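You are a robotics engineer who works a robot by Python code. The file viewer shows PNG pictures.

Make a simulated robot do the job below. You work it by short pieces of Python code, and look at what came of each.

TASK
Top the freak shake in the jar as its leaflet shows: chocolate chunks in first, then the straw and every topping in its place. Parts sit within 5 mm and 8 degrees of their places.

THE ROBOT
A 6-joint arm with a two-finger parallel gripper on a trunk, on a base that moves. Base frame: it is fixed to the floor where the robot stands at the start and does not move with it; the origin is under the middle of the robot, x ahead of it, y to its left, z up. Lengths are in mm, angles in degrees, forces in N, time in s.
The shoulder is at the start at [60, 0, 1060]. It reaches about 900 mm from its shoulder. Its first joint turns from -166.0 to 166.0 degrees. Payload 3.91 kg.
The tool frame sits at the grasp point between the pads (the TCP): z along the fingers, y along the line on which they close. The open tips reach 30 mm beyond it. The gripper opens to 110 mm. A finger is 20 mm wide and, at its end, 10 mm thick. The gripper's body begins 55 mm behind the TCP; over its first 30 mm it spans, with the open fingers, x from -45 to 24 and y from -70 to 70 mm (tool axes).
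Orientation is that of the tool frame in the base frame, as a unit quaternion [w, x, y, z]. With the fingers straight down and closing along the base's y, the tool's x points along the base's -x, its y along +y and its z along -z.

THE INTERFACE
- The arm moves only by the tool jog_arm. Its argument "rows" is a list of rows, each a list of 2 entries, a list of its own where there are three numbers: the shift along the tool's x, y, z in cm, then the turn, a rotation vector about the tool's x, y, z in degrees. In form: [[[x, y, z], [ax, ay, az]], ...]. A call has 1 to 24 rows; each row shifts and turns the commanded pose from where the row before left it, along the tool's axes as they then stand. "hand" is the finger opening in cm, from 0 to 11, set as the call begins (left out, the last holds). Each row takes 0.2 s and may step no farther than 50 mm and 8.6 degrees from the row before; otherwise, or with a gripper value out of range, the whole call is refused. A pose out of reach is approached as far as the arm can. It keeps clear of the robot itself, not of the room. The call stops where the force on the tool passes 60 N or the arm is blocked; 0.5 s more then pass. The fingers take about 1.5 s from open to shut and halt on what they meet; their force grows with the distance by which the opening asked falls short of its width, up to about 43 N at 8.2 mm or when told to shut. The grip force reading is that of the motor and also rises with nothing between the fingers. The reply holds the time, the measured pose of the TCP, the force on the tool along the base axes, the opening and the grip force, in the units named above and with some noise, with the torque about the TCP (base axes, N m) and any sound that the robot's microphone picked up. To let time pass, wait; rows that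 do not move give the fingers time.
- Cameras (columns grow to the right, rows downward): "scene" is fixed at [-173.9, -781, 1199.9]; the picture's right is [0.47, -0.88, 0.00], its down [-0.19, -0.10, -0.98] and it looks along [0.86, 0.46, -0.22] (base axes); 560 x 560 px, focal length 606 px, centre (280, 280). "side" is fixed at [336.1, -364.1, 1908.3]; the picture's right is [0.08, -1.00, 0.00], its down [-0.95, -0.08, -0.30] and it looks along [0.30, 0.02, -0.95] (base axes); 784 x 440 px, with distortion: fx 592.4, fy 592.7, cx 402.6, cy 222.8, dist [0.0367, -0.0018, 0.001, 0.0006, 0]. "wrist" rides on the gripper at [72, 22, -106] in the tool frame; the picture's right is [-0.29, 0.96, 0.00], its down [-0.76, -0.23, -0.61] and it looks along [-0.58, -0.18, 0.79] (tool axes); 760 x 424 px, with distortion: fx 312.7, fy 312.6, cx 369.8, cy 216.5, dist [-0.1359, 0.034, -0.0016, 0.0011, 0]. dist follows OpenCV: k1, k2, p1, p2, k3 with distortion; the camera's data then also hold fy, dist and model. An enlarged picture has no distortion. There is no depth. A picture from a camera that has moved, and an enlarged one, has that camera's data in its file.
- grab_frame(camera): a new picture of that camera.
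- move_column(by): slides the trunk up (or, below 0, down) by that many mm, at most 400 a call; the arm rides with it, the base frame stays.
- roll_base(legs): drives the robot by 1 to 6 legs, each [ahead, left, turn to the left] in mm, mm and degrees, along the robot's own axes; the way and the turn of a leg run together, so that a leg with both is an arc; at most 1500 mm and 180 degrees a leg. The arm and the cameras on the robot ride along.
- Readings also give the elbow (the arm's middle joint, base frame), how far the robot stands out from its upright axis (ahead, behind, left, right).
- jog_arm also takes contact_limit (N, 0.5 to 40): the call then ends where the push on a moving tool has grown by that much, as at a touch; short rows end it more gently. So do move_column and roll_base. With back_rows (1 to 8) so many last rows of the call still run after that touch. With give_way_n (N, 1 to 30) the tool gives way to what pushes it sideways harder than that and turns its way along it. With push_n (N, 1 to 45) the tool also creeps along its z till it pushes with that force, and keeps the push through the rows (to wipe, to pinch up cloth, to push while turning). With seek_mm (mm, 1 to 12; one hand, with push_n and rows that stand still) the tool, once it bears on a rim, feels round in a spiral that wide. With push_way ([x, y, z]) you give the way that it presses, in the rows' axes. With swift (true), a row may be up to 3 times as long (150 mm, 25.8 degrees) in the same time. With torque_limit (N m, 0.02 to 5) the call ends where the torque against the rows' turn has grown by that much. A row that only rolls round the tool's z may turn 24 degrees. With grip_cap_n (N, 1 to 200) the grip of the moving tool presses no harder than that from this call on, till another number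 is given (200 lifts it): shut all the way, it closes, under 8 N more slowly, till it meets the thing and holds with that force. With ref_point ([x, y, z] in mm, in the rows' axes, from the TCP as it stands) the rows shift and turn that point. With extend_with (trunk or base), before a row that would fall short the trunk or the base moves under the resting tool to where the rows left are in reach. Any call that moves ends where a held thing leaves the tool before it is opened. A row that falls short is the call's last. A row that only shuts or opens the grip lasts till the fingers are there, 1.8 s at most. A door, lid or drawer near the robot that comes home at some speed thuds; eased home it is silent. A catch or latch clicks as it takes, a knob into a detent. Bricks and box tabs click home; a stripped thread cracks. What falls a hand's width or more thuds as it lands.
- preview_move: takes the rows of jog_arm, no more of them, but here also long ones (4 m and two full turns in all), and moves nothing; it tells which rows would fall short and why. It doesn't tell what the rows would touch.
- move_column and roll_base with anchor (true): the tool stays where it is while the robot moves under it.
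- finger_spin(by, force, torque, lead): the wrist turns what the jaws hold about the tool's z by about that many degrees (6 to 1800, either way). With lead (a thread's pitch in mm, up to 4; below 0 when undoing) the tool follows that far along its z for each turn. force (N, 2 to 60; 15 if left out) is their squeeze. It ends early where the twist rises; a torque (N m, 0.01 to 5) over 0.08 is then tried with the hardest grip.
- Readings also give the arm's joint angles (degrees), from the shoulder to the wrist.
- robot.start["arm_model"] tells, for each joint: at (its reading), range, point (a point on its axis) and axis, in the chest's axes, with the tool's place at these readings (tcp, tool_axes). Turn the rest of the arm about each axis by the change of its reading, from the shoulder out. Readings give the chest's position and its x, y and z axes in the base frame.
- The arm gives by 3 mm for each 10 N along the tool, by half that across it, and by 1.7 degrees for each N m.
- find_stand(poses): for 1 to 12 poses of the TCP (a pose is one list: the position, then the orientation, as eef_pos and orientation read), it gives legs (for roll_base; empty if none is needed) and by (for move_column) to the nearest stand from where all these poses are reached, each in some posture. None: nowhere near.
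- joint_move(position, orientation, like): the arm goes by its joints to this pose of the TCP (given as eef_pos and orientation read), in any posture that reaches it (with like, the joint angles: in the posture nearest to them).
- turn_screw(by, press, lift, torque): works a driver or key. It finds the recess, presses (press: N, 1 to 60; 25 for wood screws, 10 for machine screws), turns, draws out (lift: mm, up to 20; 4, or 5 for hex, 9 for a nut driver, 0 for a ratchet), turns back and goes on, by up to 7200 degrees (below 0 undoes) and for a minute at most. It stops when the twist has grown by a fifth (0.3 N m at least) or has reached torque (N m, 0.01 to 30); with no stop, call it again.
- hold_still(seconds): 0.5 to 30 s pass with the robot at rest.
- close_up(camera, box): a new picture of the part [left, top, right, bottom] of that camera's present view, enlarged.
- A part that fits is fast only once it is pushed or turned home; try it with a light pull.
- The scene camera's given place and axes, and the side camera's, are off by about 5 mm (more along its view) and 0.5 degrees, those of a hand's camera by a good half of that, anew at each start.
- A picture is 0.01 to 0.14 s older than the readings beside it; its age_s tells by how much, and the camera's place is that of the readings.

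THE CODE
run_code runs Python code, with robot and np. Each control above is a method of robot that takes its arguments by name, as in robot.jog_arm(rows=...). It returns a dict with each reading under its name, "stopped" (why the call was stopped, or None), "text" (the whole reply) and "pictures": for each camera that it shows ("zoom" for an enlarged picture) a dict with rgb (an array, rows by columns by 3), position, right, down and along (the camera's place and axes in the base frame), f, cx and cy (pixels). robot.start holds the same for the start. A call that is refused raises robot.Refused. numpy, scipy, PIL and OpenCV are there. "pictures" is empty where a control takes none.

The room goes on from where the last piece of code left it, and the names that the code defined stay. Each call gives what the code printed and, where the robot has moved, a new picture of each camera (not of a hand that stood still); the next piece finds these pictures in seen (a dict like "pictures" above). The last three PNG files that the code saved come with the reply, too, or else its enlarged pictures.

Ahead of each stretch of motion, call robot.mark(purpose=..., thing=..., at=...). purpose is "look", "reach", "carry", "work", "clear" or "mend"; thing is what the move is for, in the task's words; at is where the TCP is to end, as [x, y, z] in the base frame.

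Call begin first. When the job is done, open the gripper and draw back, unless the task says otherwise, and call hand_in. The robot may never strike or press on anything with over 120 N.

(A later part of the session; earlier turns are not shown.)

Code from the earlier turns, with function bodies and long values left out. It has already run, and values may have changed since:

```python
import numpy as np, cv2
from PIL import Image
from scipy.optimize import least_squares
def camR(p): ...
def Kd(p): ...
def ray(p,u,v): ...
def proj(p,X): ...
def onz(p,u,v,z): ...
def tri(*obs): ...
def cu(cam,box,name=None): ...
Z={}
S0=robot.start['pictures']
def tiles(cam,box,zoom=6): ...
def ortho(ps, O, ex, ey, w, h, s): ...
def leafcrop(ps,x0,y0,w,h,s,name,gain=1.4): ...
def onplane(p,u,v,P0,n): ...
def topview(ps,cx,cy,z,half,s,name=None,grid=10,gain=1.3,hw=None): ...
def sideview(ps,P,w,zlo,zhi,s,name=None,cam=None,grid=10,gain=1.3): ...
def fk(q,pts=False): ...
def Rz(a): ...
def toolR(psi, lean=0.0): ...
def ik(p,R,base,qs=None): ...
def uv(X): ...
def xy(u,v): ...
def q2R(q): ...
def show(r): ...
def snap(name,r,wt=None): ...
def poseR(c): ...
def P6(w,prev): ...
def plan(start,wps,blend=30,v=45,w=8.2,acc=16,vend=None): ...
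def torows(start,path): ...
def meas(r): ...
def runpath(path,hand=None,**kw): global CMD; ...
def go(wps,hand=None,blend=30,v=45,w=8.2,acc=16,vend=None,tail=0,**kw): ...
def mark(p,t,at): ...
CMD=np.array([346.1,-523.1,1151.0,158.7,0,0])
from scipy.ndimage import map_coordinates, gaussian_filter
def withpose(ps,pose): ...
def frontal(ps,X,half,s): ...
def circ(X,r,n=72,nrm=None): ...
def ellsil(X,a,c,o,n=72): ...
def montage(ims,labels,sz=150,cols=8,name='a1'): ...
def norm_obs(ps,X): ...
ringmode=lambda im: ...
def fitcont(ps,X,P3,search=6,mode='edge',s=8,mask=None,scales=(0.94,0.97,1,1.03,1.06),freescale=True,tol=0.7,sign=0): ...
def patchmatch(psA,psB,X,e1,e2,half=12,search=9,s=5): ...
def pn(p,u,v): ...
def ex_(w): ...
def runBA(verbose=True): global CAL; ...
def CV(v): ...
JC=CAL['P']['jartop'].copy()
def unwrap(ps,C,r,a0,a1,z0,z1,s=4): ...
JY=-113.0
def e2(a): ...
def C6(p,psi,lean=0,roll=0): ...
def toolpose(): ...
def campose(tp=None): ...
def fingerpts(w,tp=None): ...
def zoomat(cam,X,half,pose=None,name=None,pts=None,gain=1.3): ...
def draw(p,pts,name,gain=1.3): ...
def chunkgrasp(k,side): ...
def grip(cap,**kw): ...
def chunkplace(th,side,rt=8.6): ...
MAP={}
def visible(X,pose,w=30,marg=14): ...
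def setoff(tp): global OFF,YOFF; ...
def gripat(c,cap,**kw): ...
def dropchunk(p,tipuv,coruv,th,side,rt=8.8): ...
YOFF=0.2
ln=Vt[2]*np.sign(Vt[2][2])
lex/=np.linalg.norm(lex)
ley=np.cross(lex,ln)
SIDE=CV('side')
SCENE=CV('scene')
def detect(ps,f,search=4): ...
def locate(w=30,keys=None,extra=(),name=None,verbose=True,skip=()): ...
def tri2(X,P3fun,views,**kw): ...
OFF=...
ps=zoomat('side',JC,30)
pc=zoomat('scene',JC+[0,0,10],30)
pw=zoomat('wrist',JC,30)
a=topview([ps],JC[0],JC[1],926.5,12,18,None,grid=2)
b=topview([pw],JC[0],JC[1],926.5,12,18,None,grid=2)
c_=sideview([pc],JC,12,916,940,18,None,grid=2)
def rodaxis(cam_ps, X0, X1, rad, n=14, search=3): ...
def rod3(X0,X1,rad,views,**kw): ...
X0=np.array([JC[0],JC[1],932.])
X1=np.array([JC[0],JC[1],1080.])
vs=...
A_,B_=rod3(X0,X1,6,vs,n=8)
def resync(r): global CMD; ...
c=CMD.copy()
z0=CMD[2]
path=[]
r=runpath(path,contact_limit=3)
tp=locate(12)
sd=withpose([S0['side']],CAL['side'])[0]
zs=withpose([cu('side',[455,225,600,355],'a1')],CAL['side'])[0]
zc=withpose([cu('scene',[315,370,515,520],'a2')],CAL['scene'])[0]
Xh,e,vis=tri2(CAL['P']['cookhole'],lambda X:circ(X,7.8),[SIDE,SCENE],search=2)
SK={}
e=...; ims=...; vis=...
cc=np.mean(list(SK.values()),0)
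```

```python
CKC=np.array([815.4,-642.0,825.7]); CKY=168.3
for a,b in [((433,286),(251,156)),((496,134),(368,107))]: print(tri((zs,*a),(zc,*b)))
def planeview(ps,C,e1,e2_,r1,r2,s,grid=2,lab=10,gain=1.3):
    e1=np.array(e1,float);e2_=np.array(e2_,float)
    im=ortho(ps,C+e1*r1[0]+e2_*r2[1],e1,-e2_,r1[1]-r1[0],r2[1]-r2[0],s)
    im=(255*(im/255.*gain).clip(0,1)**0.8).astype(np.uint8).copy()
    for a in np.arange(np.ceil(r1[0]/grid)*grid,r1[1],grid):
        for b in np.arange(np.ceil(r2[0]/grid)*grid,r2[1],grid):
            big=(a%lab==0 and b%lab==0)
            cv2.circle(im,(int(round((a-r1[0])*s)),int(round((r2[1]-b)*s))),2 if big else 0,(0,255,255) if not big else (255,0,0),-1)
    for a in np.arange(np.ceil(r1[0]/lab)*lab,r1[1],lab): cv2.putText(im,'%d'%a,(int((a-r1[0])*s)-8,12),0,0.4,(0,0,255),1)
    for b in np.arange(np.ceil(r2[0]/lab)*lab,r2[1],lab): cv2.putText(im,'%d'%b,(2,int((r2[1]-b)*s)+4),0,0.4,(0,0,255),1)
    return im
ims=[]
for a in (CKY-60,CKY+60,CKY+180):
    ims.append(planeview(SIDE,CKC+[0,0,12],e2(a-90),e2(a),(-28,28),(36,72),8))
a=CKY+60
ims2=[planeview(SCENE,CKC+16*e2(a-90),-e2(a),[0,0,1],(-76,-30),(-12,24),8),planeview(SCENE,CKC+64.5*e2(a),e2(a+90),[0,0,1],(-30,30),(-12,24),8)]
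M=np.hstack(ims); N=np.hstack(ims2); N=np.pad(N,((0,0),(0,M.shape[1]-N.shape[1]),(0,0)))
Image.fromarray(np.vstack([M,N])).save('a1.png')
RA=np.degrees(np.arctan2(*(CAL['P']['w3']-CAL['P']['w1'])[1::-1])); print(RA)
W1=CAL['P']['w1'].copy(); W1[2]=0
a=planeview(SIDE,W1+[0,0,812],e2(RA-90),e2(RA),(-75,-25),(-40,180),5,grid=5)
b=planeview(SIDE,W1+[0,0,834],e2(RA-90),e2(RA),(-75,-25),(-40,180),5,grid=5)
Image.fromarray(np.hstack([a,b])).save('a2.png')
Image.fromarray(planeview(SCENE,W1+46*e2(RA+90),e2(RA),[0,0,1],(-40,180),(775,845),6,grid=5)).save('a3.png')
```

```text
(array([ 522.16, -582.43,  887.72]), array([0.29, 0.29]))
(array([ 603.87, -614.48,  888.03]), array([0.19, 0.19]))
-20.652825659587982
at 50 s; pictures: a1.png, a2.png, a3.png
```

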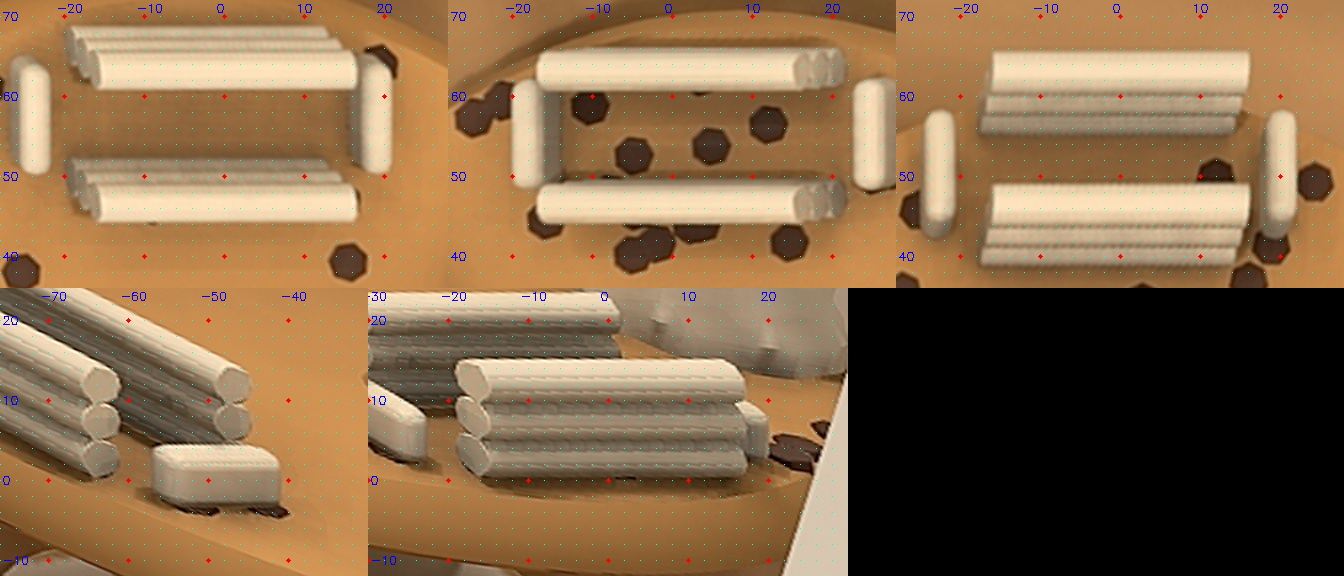

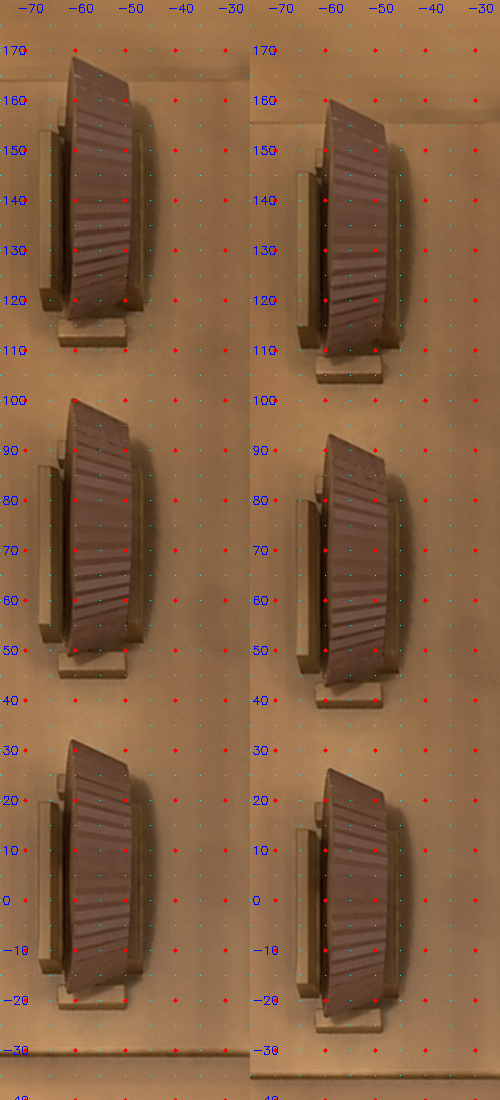

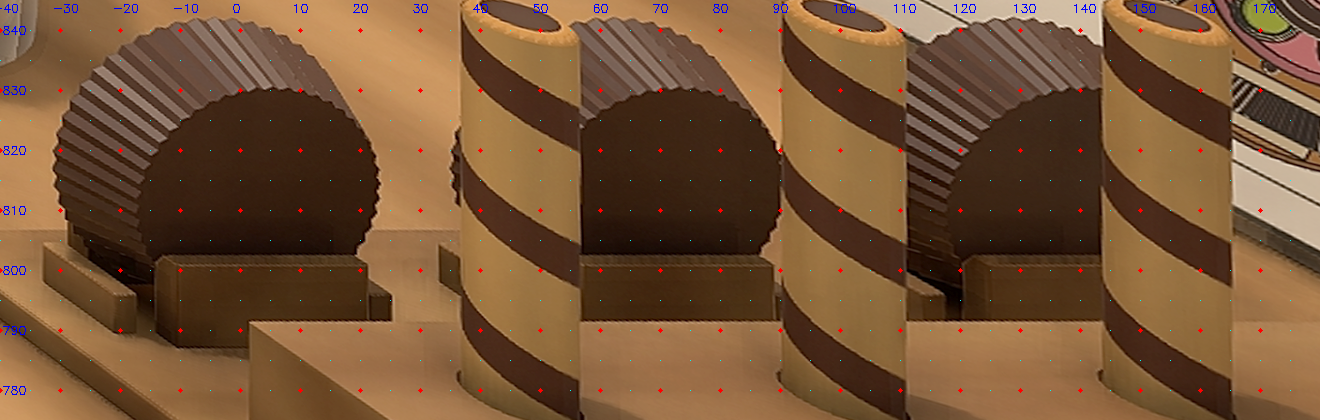

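```python
BASE=[248.5,-138.3,-21.2,1060]
def boxpts(x,y,z,d=9):
    g=[np.linspace(a,b,max(2,int(np.ceil((b-a)/d))+1)) for a,b in (x,y,z)]
    P=np.stack(np.meshgrid(*g,indexing='ij'),-1).reshape(-1,3)
    on=np.zeros(len(P),bool)
    for i,(a,b) in enumerate((x,y,z)): on|=np.isclose(P[:,i],a)|np.isclose(P[:,i],b)
    return P[on]
BODY=np.vstack([boxpts((-45,24),(-70,70),(-100,-55),4),boxpts((-42,42),(-42,42),(-240,-100),12),boxpts((58,108),(-2,52),(-148,-95),8)])
def handpts(w):
    F=[boxpts((-10,10),(w/2,w/2+10),(0,30),2.5),boxpts((-11,11),(w/2,w/2+17),(-55,1),4)]
    F=np.vstack(F); return np.vstack([F,F*[1,-1,1]])
def sd_box(P,lo,hi):
    c=(np.array(lo)+hi)/2; h=(np.array(hi)-lo)/2; q=np.abs(P-c)-h
    return np.linalg.norm(np.maximum(q,0),axis=1)+np.minimum(q.max(1),0)
def sd_cyl(P,c,r,z0,z1):
    q=np.c_[np.linalg.norm(P[:,:2]-np.array(c)[:2],axis=1)-r,np.abs(P[:,2]-(z0+z1)/2)-(z1-z0)/2]
    return np.linalg.norm(np.maximum(q,0),axis=1)+np.minimum(q.max(1),0)
LTR=tri((withpose([Z['s_leaf']],CAL['side'])[0],670,133),(withpose([Z['c_leaf']],CAL['scene'])[0],549,95))[0]
L2=onz(sd,671,130,1043)
def sd_leaf(P,c,a,b): return sd_box(np.c_[(P-c)@lex*np.sign(lex@e2(-111)),(P-c)@ley*np.sign(-ley[2]),(P-c)@ln],[a,0,-25],[b,300,0])
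OB={'leaf1':lambda P:sd_leaf(P,LTR,-420,0),'leaf2':lambda P:sd_leaf(P,L2,0,420),
    'straw':lambda P:sd_cyl(P,JC,6,806,1034.5),'jar':lambda P:sd_cyl(P,JC,45,783,914.7),
    'post1':lambda P:sd_cyl(P,[522,-582],4,783,889),'post2':lambda P:sd_cyl(P,[604,-614.5],4,783,889),
    'wall':lambda P:350-P@e2(69),'back':lambda P:1130-P@e2(-21),'tray':lambda P:P[:,2]-788.0}
for k in ('w1','w2','w3'): OB[k]=(lambda c:(lambda P:sd_cyl(P,c,6.3,783,869)))(CAL['P'][k])
def check(path,w,held=None,start=None,skip=(),sub=3,heldskip=()):
    H=np.vstack([BODY,handpts(w)]); prev=np.array(CMD if start is None else start); best={}; qs=None; mm=999; q_=[]
    for i,c in enumerate(path):
        for f in np.arange(1,sub+1)/sub:
            cc=prev+(c-prev)*f; R=Rz(YOFF)@poseR(cc); p=cc[:3]+OFF
            for nm,PP in (('hand',H),('held',held)):
                if PP is None: continue
                W=PP@R.T+p
                for k,fn in OB.items():
                    if k in skip or (nm=='held' and k in heldskip): continue
                    dmin=fn(W).min()
                    if dmin<best.get((nm,k),(999,))[0]: best[(nm,k)]=(round(float(dmin),1),i)
        qs,e,m=ik(c[:3],poseR(c),BASE,qs); mm=min(mm,m if e<0.5 else -99); q_.append(qs); prev=c
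    print('rows',len(path),'joint margin',round(mm),'max step',np.abs(np.diff(q_,axis=0)).max(0).round(0) if len(q_)>1 else '', {k:v for k,v in best.items() if v[0]<30})
LEAN=27
G=CKC+55*e2(CKY-60)
psiG=CKY-150
gck=G-10*e2(psiG)+[0,0,33.1]; print(gck)
OFF=np.array([-0.2,-1.1,0.8]); YOFF=0.3
hov=gck+[0,0,45]
wps1=[[CMD[0],CMD[1],1085],C6([*xy(800,-170),1075],85,10),C6(hov+[-8,3,60],psiG,LEAN),C6(hov,psiG,LEAN)]
path1=plan(CMD,wps1,blend=[18,90,40],vend=10); check(path1,36)
check(plan(path1[-1],[C6(gck,psiG,LEAN)]),36,start=path1[-1])
Rg=toolR(psiG,LEAN); ck_t=Rg.T@(CKC-gck); print('cookie centre in tool',ck_t)
ckpts=np.vstack([circ(CKC+[0,0,dz],rr,60) for dz,rr in((-8,69.5),(0,69.5),(16,66),(-8,50),(-8,30),(-8,12))]); ckpts=(ckpts-gck)@Rg
def refpath(start,wps,ref,**kw):
    s=np.array(start,float).copy(); s[:3]+=poseR(s)@ref
    P=plan(s,wps,**kw); out=[]
    for c in P: c=c.copy(); c[:3]-=poseR(c)@ref; out.append(c)
    return out
psiF=JY+30-90+360
wps2=[C6(CKC+[0,0,90],psiG+3,LEAN),C6([*xy(850,-235),1055],psiG+85,LEAN),C6([JC[0],JC[1],1066],psiF,LEAN),C6([JC[0],JC[1],1056],psiF,LEAN)]
st=np.array(C6(gck,psiG,LEAN))
path2=refpath(st,wps2,ck_t,blend=[60,90,8],v=38,acc=10,vend=8); check(path2,21,ckpts,start=st)
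path3=refpath(path2[-1],[C6([JC[0],JC[1],923],psiF,LEAN)],ck_t); check(path3,21,ckpts,start=path2[-1])
print(max(np.linalg.norm(r_[0]) for r_ in torows(st,path2)),max(np.linalg.norm(r_[1]) for r_ in torows(st,path2)))
```

```text
[ 788.64 -592.92  858.8 ]
rows 22 joint margin 33 max step [3. 3. 0. 4. 2. 5. 6.] {('hand', 'straw'): (11.1, 2)}
rows 3 joint margin 48 max step [0. 2. 0. 0. 1. 2. 1.] {('hand', 'leaf1'): (28.7, 2)}
cookie centre in tool [-6.12 55.   34.03]
rows 26 joint margin 3 max step [4. 3. 0. 3. 3. 6. 7.] {('held', 'leaf1'): (21.9, 4), ('held', 'straw'): (14.7, 25)}
rows 6 joint margin 17 max step [0. 3. 0. 3. 0. 5. 1.] {('hand', 'straw'): (7.3, 4), ('hand', 'jar'): (10.1, 5), ('held', 'straw'): (5.7, 1), ('held', 'jar'): (0.3, 5)}
3.6333120867880315 8.094665142549134
at 50 s; pictures: none, as the robot has not moved
```

```python
qs=None
for c in path2:
    qs,e,m=ik(c[:3],poseR(c),BASE,qs); print(c[:4].round(0),qs.round(0)[[0,1,3,4,5,6]],end=' | ')
print()
mark('clear','straw',[JC[0],JC[1],1085])
r=runpath([CMD.copy()],hand=26)
mark('reach','cookie',gck)
r=runpath(path1,hand=36)
tp=locate(36); setoff(tp); print(tp[0]-hov)
```

```text
[ 789. -592.  866.   18.] [28. 67. 50. 31. 56. 96.] | [ 788. -592.  883.   19.] [28. 65. 50. 30. 58. 97.] | [ 786. -592.  911.   21.] [28. 63. 50. 29. 61. 97.] | [ 774. -587.  945.   27.] [29. 60. 49. 29. 67. 92.] | [ 758. -581.  969.   35.] [30. 58. 49. 28. 73. 85.] | [ 742. -576.  985.   43.] [31. 57. 48. 27. 79. 78.] | [ 728. -571.  999.   51.] [32. 56. 47. 26. 84. 72.] | [ 714. -566. 1013.   59.] [32. 55. 46. 25. 90. 65.] | [ 701. -562. 1027.   67.] [32. 55. 45. 23. 95. 58.] | [ 690. -558. 1040.   75.] [32. 54. 43. 21. 99. 52.] | [ 680. -553. 1052.   83.] [ 32.  54.  42.  19. 104.  45.] | [ 672. -546. 1062.   92.] [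 31.  53.  42.  16. 107.  38.] | [ 666. -538. 1071.  100.] [ 30.  52.  42.  14. 109.  31.] | [ 661. -528. 1079.  108.] [ 29.  51.  43.  11. 111.  24.] | [ 658. -516. 1084.  116.] [ 27.  49.  44.   8. 112.  17.] | [ 656. -502. 1089.  124.] [ 25.  48.  47.   5. 112.  11.] | [ 657. -485. 1091.  132.] [ 22.  46.  49.   2. 112.   5.] | [ 658. -467. 1092.  140.] [ 20.  44.  53.  -0. 110.  -1.] | [ 660. -448. 1093.  148.] [ 17.  42.  56.  -3. 109.  -6.] | [ 662. -427. 1094.  156.] [ 13.  40.  59.  -5. 108. -11.] | [ 664. -406. 1095.  164.] [ 10.  38.  62.  -7. 106. -16.] | [ 667. -384. 1096.  172.] [  6.  36.  65.  -9. 104. -20.] | [ 669. -365. 1097.  179.] [  3.  34.  68. -11. 103. -23.] | [ 671. -351. 1098.  183.] [  1.  33.  69. -11. 102. -25.] | [ 671. -342. 1094.  186.] [ -1.  32.  71. -12. 101. -27.] | [ 671. -341. 1088.  187.] [ -1.  33.  71. -12. 100. -27.] | 
t 50.0 rows 1 cmd [ 654.   -286.5  1024.2   150.08    0.      0.  ] err [ 2.2 -1.5  1.7] [0.17 0.19 0.37] F [0.5, 0.5, -0.1] T [-0.03, 0.03, -0.01] grip 26.4 0.1 stop None [('mean force', [0.08, 0.24, 0.96])]
t 55.6 rows 22 cmd [ 788.84 -591.82  903.     18.     27.      0.  ] err [ 1.96 -0.98  2.3 ] [-0.05 -0.07 -0.02] F [0.0, -0.3, -0.7] T [0.02, 0.0, 0.02] grip 35.9 0.1 stop None []
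locate n 5 d [ 0.11 -0.35  0.71 -0.05 -0.02 -0.12] sd [0.49 0.53 0.7  0.13 0.16 0.17] res {'P8': 0.1, 'P12': 0.06, 'P13': 0.08, 'P14': 0.09, 'P15': 0.04}
OFF [-0.09 -1.45  1.51] 0.18
[ 0.11 -0.35  0.71]
at 56 s; pictures: scene, wrist, side, 315_zoom.png, 316_zoom.png, 317_zoom.png
```

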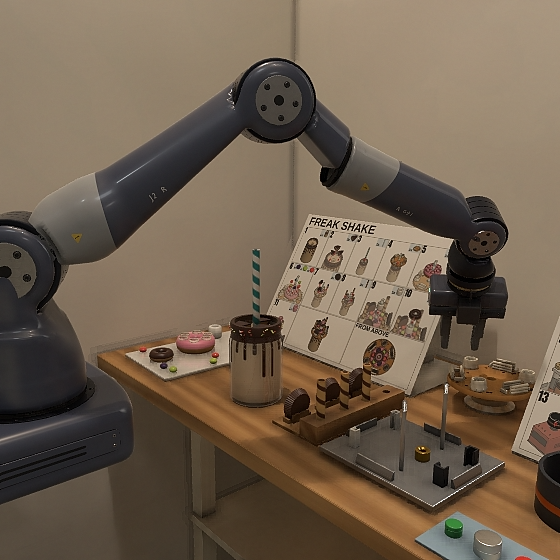

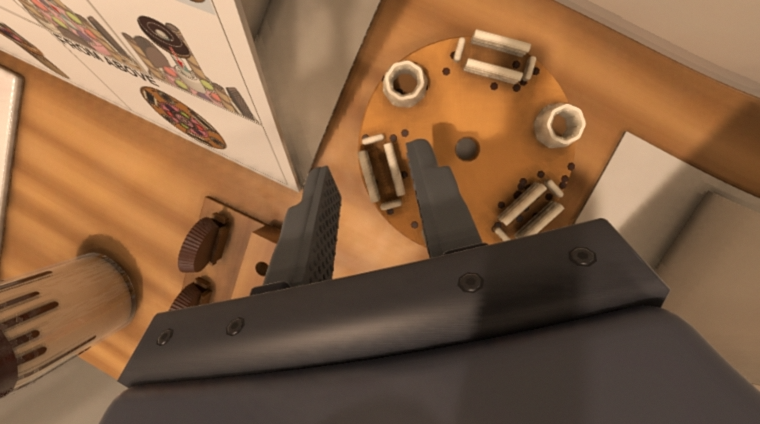

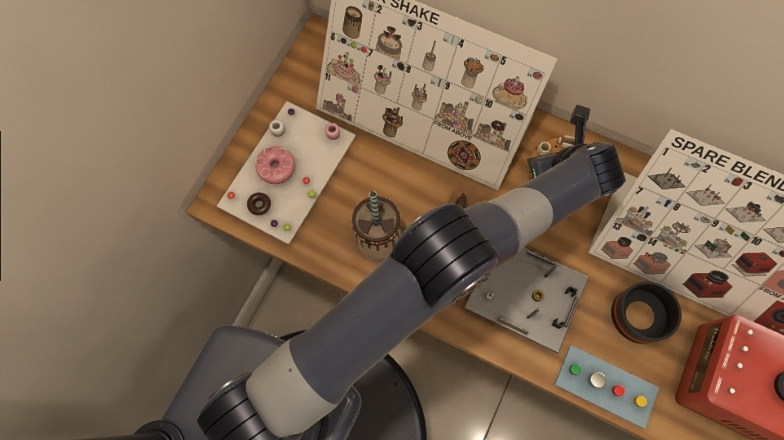

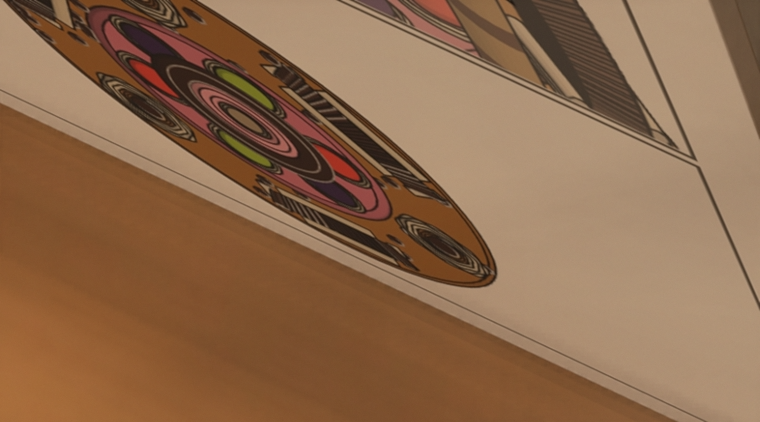

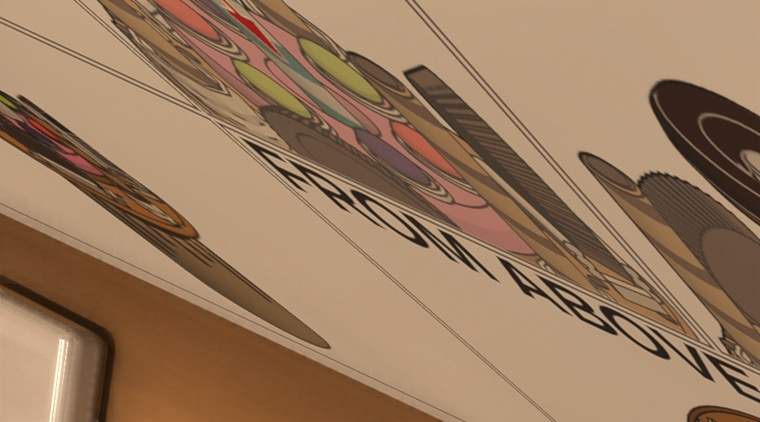

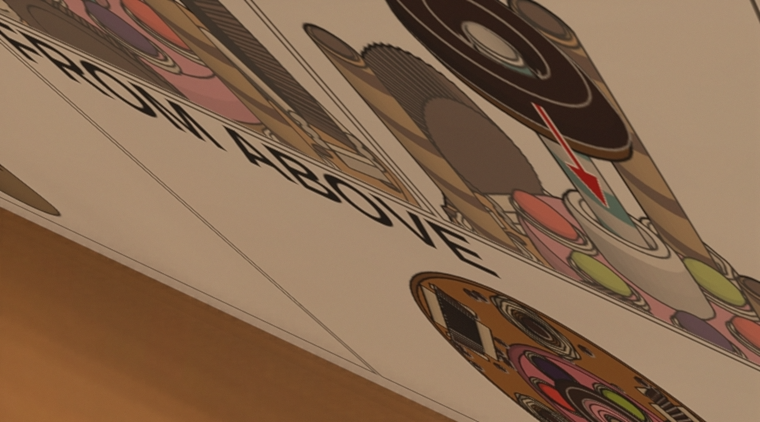

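```python
ps=zoomat('side',JC+[0,0,100],30); pc=zoomat('scene',JC+[0,0,80],45)
STP,e,vis=tri2(JC+[0,0,119.3],lambda X:circ(X,4.85),[[ps],[pc]],search=2,scales=(1,),sign=1); print('straw top',STP,STP-JC,e)
A_,B_=rod3(JC+[0,0,15],JC+[0,0,115],6,[[zoomat('scene',JC+[0,0,65],55)],[ps,zoomat('side',JC+[0,0,30],30)]],n=8); print(A_-JC,B_-JC)
_detect2=detect
def detect(ps,f,search=4):
    if f[0]=='rosette': return fitcont(ps,f[1],circ(f[1],9.9),search=search,mode=lambda im:im.mean(2),tol=1.2,scales=(1,))
    return _detect2(ps,f,search)
MAP['hole']=('disc',CKC.copy(),7.9)
for k in SK: MAP['ros'+k]=('rosette',SK[k].copy())
tp=locate(36,name='a1'); setoff(tp); print(tp[0]-hov)
montage(vis,['',''],200,2,'a3')
r=go([C6(gck,psiG,LEAN)],acc=8)
tp=locate(36); setoff(tp); print(tp[0]-gck)
zoomat('scene',G,45,name='a2',pts=fingerpts(36));
```

```text
straw top [ 655.61 -288.8  1034.51] [  0.69  -0.32 119.79] [(0.15, 0.999), (0.15, 0.891)]
 rod [-0.51  0.86  0.  ] -0.4 -0.54 0.02
 rod [-0.23  0.97  0.  ] -0.43 -0.61 0.03
[ 0.08 -0.42 15.  ] [  0.01  -0.63 115.  ]
locate n 9 d [-0.32  0.1   0.3  -0.12  0.01 -0.12] sd [0.2  0.2  0.26 0.07 0.14 0.05] res {'P8': 0.06, 'P11': 0.07, 'P12': 0.05, 'P13': 0.06, 'P14': 0.08, 'P15': 0.04, 'hole': 0.22, 'rosA': 0.12, 'rosC': 0.12}
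OFF [-0.42 -1.34  1.81] 0.05
[-0.22 -0.24  1.01]
t 57.1 rows 5 cmd [ 789.05 -591.58  856.99   18.25   27.      0.  ] err [ 0.85 -0.62  2.61] [-0.07 -0.07 -0.16] F [-0.1, 0.7, -0.2] T [0.01, 0.01, 0.0] grip 35.9 0.0 stop None []
locate n 6 d [-0.02  0.31  0.14 -0.07 -0.02 -0.21] sd [0.15 0.25 0.31 0.13 0.18 0.07] res {'P12': 0.04, 'P13': 0.05, 'P15': 0.06, 'hole': 0.29, 'rosA': 0.08, 'rosC': 0.16}
OFF [-0.43 -1.04  1.95] -0.16
[-0.02  0.31  0.14]
at 57 s; pictures: scene, wrist, side, a1.png, a3.png, a2.png
```

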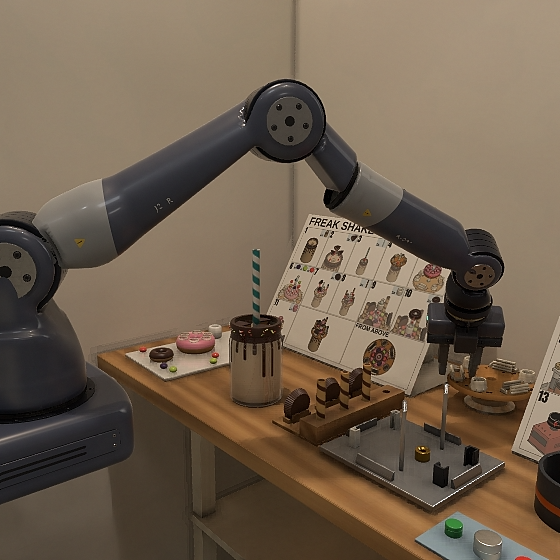

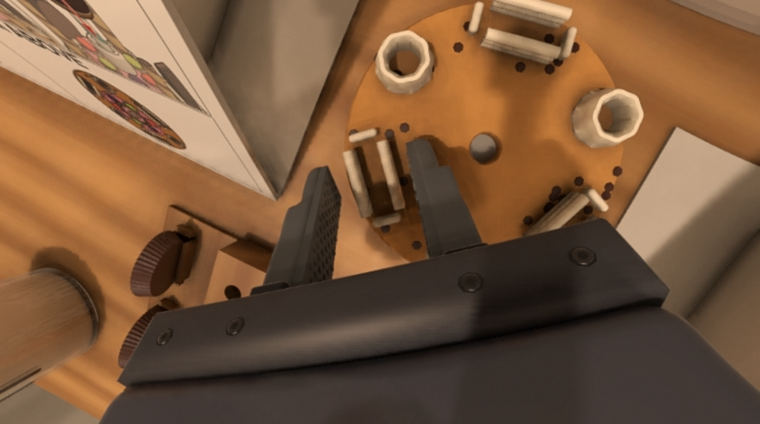

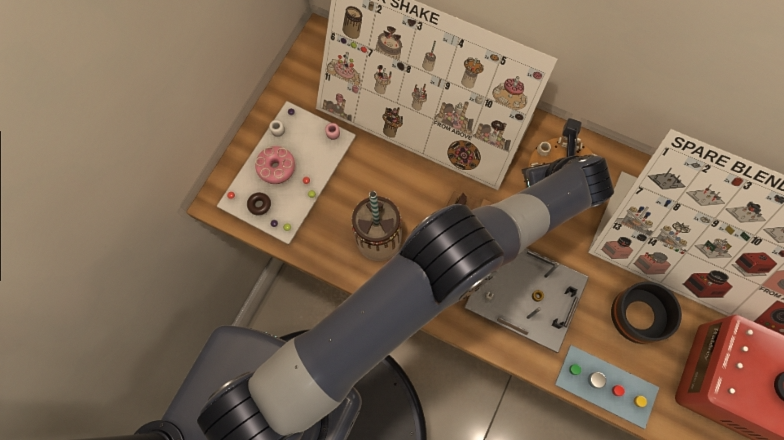

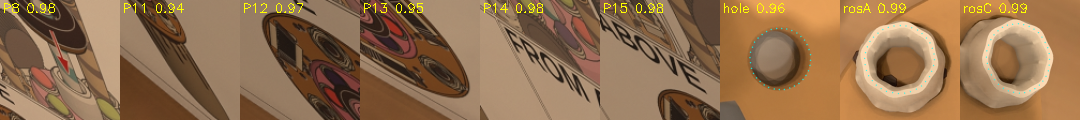

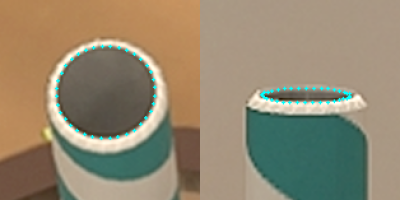

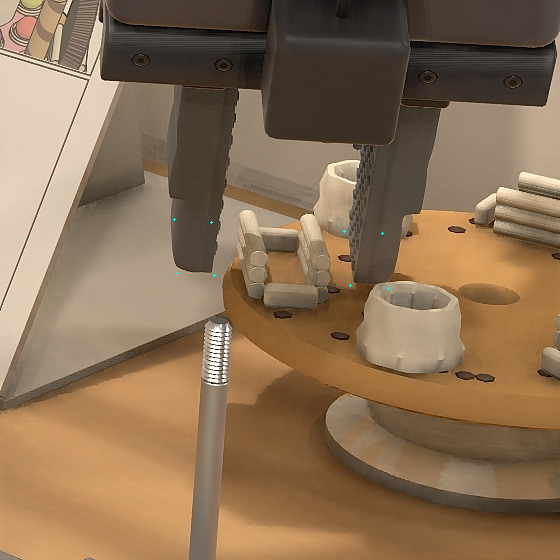

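```python
tp=toolpose(); ck_t=tp[1].T@(CKC-tp[0]); ROS_t={k:tp[1].T@(SK[k]-tp[0]) for k in SK}; print(ck_t)
for k in ('hole','rosA','rosB','rosC'): MAP.pop(k)
STP=np.array([655.2,-289.0,1034.5])
r=grip(36)
wps2=[C6(CKC+[0,0,95],psiG+2,LEAN),C6([*xy(825,-215),1058],psiG+80,LEAN),C6([STP[0],STP[1],1066],psiF,LEAN),C6([STP[0],STP[1],1057],psiF,LEAN)]
path2=refpath(CMD,wps2,ck_t,blend=[50,90,8],v=38,acc=10,vend=8); check(path2,21,ckpts)
if 17<r['grip_width']<23:
    mark('carry','cookie',[671,-341,956])
    r=runpath(path2[:3])
    tp=toolpose()
    zoomat('wrist',tp[0]+tp[1]@ck_t,60,name='a1',pts=np.vstack([circ(tp[0]+tp[1]@ck_t,7.9,24)]+[circ(tp[0]+tp[1]@X,9.9,24) for X in ROS_t.values()]))
    zoomat('scene',tp[0]+tp[1]@ck_t,80,name='a2',pts=np.vstack([circ(tp[0]+tp[1]@ck_t-[0,0,4],69.5)]))
```

```text
[-6.07 55.26 34.21]
t 58.0 rows 1 cmd [ 789.05 -591.58  856.99   18.25   27.      0.  ] err [ 0.75 -0.42  2.51] [ 0.04 -0.05 -0.13] F [0.5, 1.3, 0.2] T [-0.01, -0.03, 0.05] grip 20.1 31.6 stop None [('mean force', [0.1, -0.09, 0.28])]
rows 27 joint margin 6 max step [3. 3. 0. 2. 3. 6. 7.] {('held', 'leaf1'): (21.9, 5), ('held', 'straw'): (15.5, 26)}
t 59.1 rows 3 cmd [ 787.83 -592.1   907.67   19.48   27.      0.  ] err [ 1.57 -1.4   1.93] [0.02 0.12 0.08] F [0.2, 0.2, -0.7] T [0.06, 0.06, 0.02] grip 20.1 31.7 stop None []
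at 59 s; pictures: scene, wrist, side, a1.png, a2.png
```

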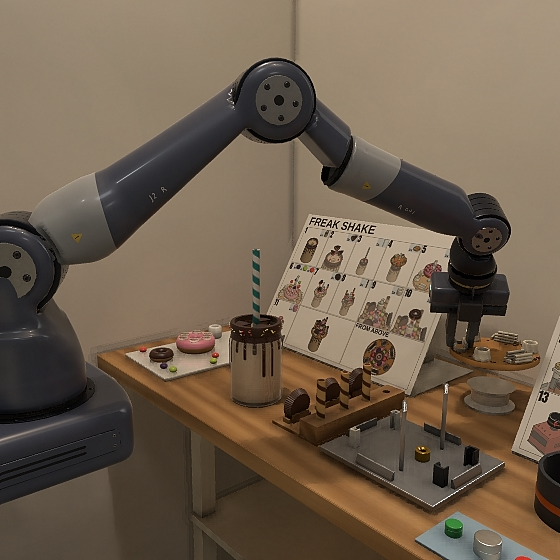

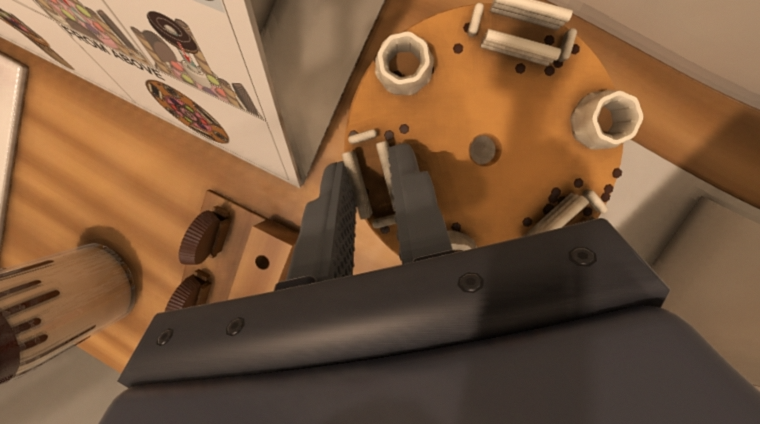

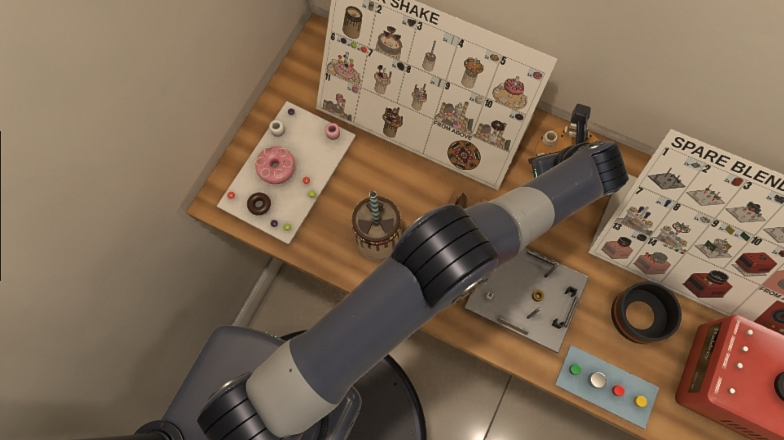

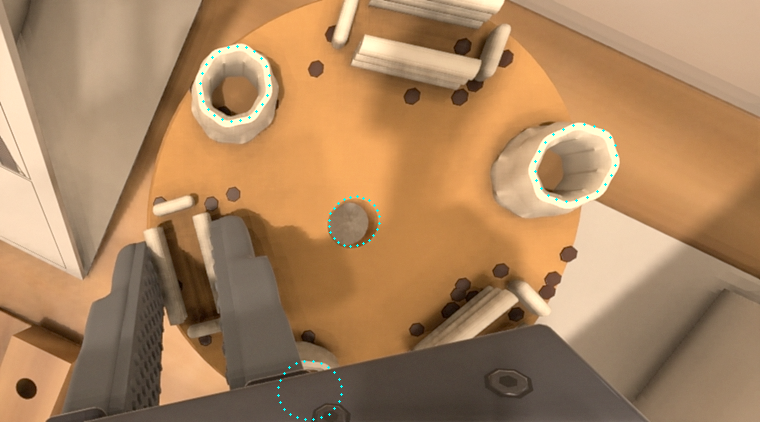

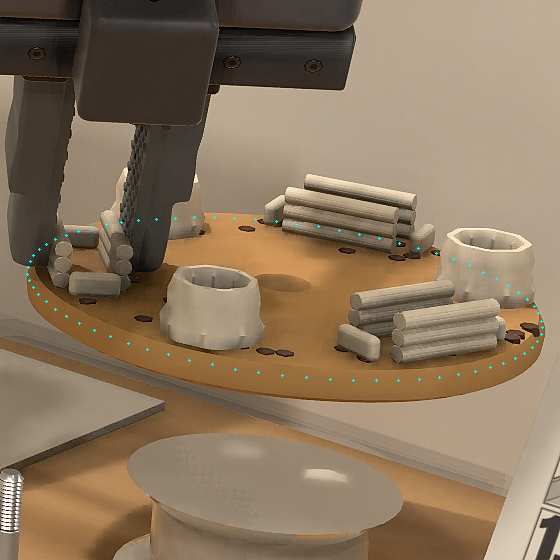

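```python
rest=path2[3:]
pv=robot.preview_move(rows=torows(CMD,rest)); print(pv['text'][:400])
r=runpath(rest)
OFF=np.array([0.0,-1.3,1.6]); YOFF=-0.15
tp=locate(21,skip=[k for k in MAP if k in('w1','w2','w3')],name='a3'); setoff(tp)
cc=tp[0]+tp[1]@ck_t; print(cc-STP)
pw=zoomat('wrist',cc,25,name='a1',pts=np.vstack([circ(cc,7.9,24),circ(STP,4.85,24)]))
pc=zoomat('scene',cc-[0,0,10],75,name='a2',pts=np.vstack([circ(cc,7.9,24),circ(cc-[0,0,4],69.5)]))
```

```text
every row is in reach
t 64.4 rows 24 cmd [ 672.57 -341.53 1088.29  187.16   27.      0.  ] err [ 1.33 -1.27  1.91] [ 0.04  0.13 -0.09] F [-0.6, 0.5, -1.3] T [-0.07, -0.04, -0.02] grip 20.1 31.7 stop None []
locate n 3 d [-0.17 -1.32 -0.32  0.29  0.02  0.07] sd [0.88 0.91 0.31 0.11 0.16 0.05] res {'red1': 0.45, 'grn2': 0.72, 'bush': 0.09}
OFF [-0.17 -2.62  1.28] -0.08
[ 0.32 -1.39 22.12]
at 64 s; pictures: scene, wrist, side, a3.png, a1.png, a2.png
```

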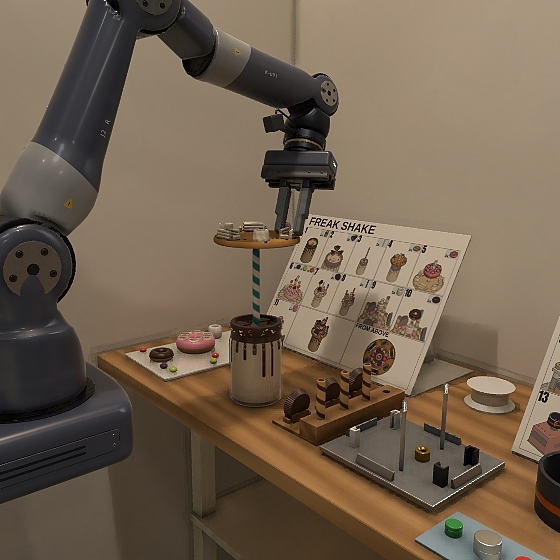

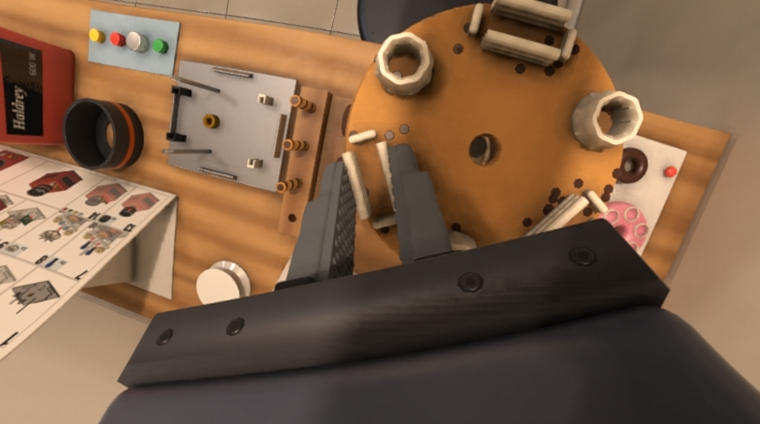

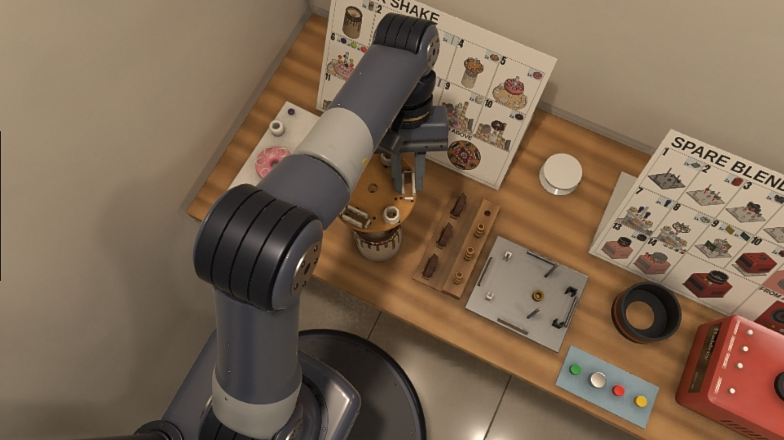

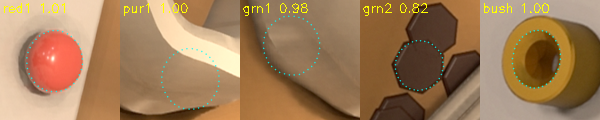

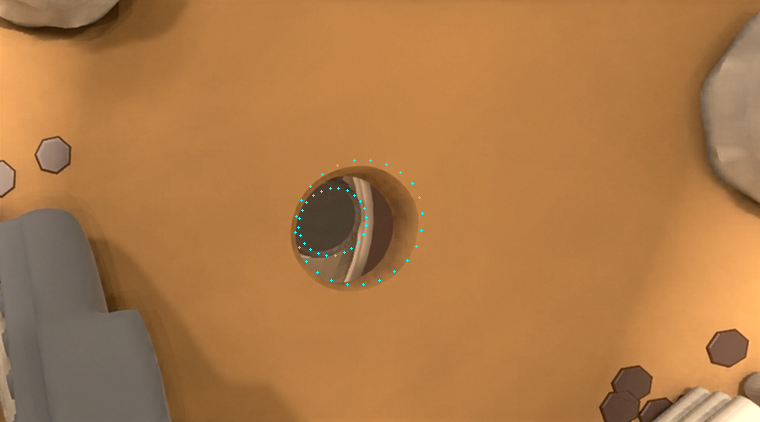

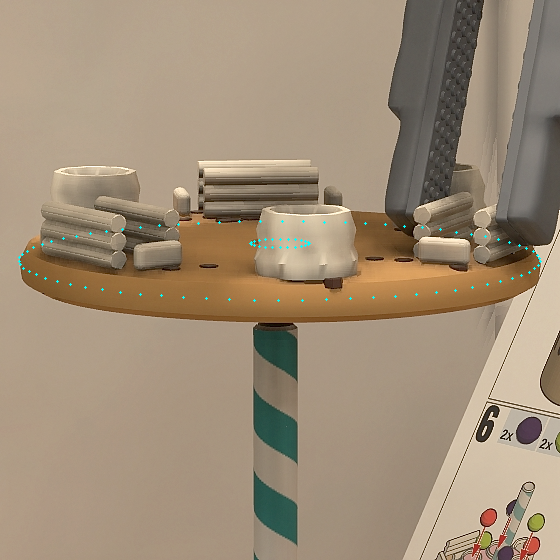

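```python
OFF=np.array([0.0,-1.3,1.6]); YOFF=-0.15
tp=locate(21,keys=['red1','bush','w1','w2','w3','ring1'],name='a3'); setoff(tp)
cc=tp[0]+tp[1]@ck_t
pw=zoomat('wrist',cc,25); ps=zoomat('side',cc,30)
Xh,e,vis=tri2(cc,lambda X:circ(X,7.9),[[pw],[ps]],search=2,scales=(1,)); print('hole',Xh,Xh-cc,Xh-STP,e); ims=list(vis)
RS={}
for k,vs in (('A',['side','scene','wrist']),('C',['scene','wrist'])):
    X=tp[0]+tp[1]@ROS_t[k]
    Xr,e,vis=tri2(X,lambda X:circ(X,9.9),[[zoomat(v,X,25)] for v in vs],search=2,mode=lambda im:im.mean(2),tol=1.2,scales=(1,)); print(k,Xr,Xr-X,e); ims+=vis; RS[k]=Xr
Xo,sc,res,vis=fitcont([pw],STP,circ(STP,4.85),search=2,scales=(1,),freescale=False); ims.append(vis)
o=np.array(pw['position']); print('straw by wrist',o+(Xo-o)*(STP[2]-o[2])/(Xo[2]-o[2])-STP)
montage(ims,['']*9,200,4,'a1')
```

```text
locate n 5 d [0.63 0.2  0.17 0.13 0.06 0.06] sd [0.62 0.5  0.32 0.07 0.14 0.04] res {'red1': 0.05, 'w1': 0.11, 'w2': 0.03, 'w3': 0.07, 'bush': 0.17}
OFF [ 0.63 -1.1   1.77] -0.09
hole [ 657.01 -289.71 1058.58] [ 0.7  -0.75  1.61] [ 1.81 -0.71 24.08] [(0.07, 0.999), (0.07, 1.003)]
A [ 613.69 -322.59 1073.01] [ 1.   -0.29  0.08] [(0.43, 0.996), (0.25, 0.958), (0.36, 0.998)]
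C [ 650.16 -234.95 1072.76] [ 0.89 -0.41 -0.29] [(0.04, 0.942), (0.04, 0.988)]
straw by wrist [-0.09  0.95  0.  ]
at 64 s; pictures: a3.png, a1.png
```

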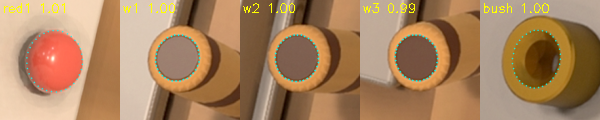

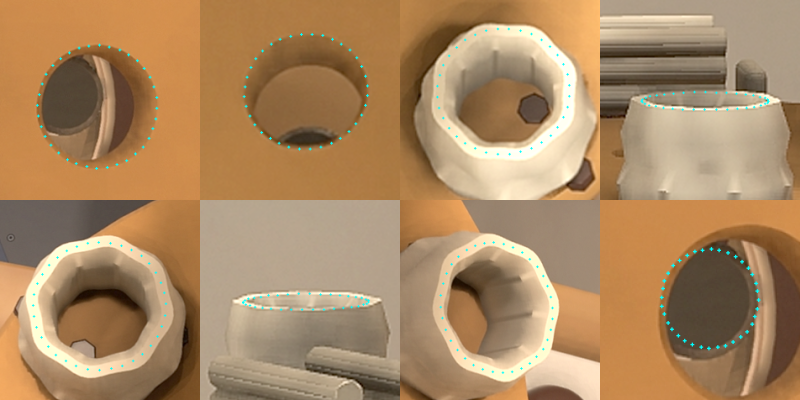

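```python
STP=np.array([655.6,-288.9,1034.5])
c=CMD.copy(); c[:2]+=[-1.9,0.9]; z0=CMD[2]; ztop=1057.0
path=[]
for zt in [1053,1047,1041,1033,1015,995,975,955,940,931,927]+list(np.arange(926,918.9,-1.0)):
    k=c.copy(); k[2]=z0+zt-ztop; f=np.clip((1034-zt)/110,0,1); k[:2]+=f*np.array([-0.5,0.3]); path.append(k)
mark('carry','cookie',[671,-341,956])
r=runpath(path,contact_limit=2.5)
def afterstop(r,path):
    # the commanded pose lies on the row's line: keep x, y and the turn, take z from the reading
    global CMD
    if r['stopped']:
        z=r['eef_pos'][2]-1.5; i=int(np.argmin([abs(p[2]-z) for p in path])); CMD=path[i].copy(); CMD[2]=z
afterstop(r,path)
tp=locate(21,keys=['red1','bush','w1','w2','w3','ring1','P12','P13'],name='a3'); setoff(tp)
cc=tp[0]+tp[1]@ck_t; print(cc-JC)
zoomat('scene',JC+[0,0,20],80,name='a2');
zoomat('wrist',cc,40,name='a1');
```

```text
t 71.0 rows 19 cmd [ 670.17 -340.33  950.29  187.16   27.      0.  ] err [ 1.13 -1.57  8.51] [ 0.04  0.13 -0.09] F [0.8, 0.2, 0.5] T [-0.08, -0.04, 0.0] grip 20.1 31.3 stop stopped in row 15: the force on the tool changed by as much as was asked; the commanded pose now lies on the row's line, as far along as the tool got []
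clock: 71.0
eef_pos: [671.3, -341.9, 958.8]
orientation: [-0.234, -0.06, 0.97, -0.014]
force: [0.8, 0.2, 0.5]
wrist_torque: [-0.08, -0.04, 0.0]
grip_width: 20.1
grasp_force: 31.3
joint angles: [-0.9, 42.4, 0.0, 80.3, -12.2, 82.0, -23.1]
elbow: [513.2, -238.6, 1349.4]
joints allow a turn about the tool's z of: [190.0, -150.0]
trunk travel left (down, up): [-500.0, 90.0]
robot x, y, heading: [250.0, -138.3, -21.1]
stands out: [606.0, 296.0, 296.0, 296.0]
chest position: [248.9, -138.5, 1059.9]
chest axes: [[0.9321, -0.3623, -0.0009], [0.3623, 0.9321, -0.0004], [0.001, 0.0001, 1.0]]
stopped in row 15: the force on the tool changed by as much as was asked; the commanded pose now lies on the row's line, as far along as the tool got
locate n 4 d [-0.07 -0.59 -0.05  0.09  0.05 -0.1 ] sd [0.38 0.45 0.78 0.11 0.15 0.11] res {'w1': 0.11, 'w2': 0.02, 'w3': 0.05, 'bush': 0.1}
OFF [ 0.56 -1.7   1.72] -0.2
[-0.96  0.12 11.16]
at 71 s; pictures: scene, wrist, side, a3.png, a2.png, a1.png
```

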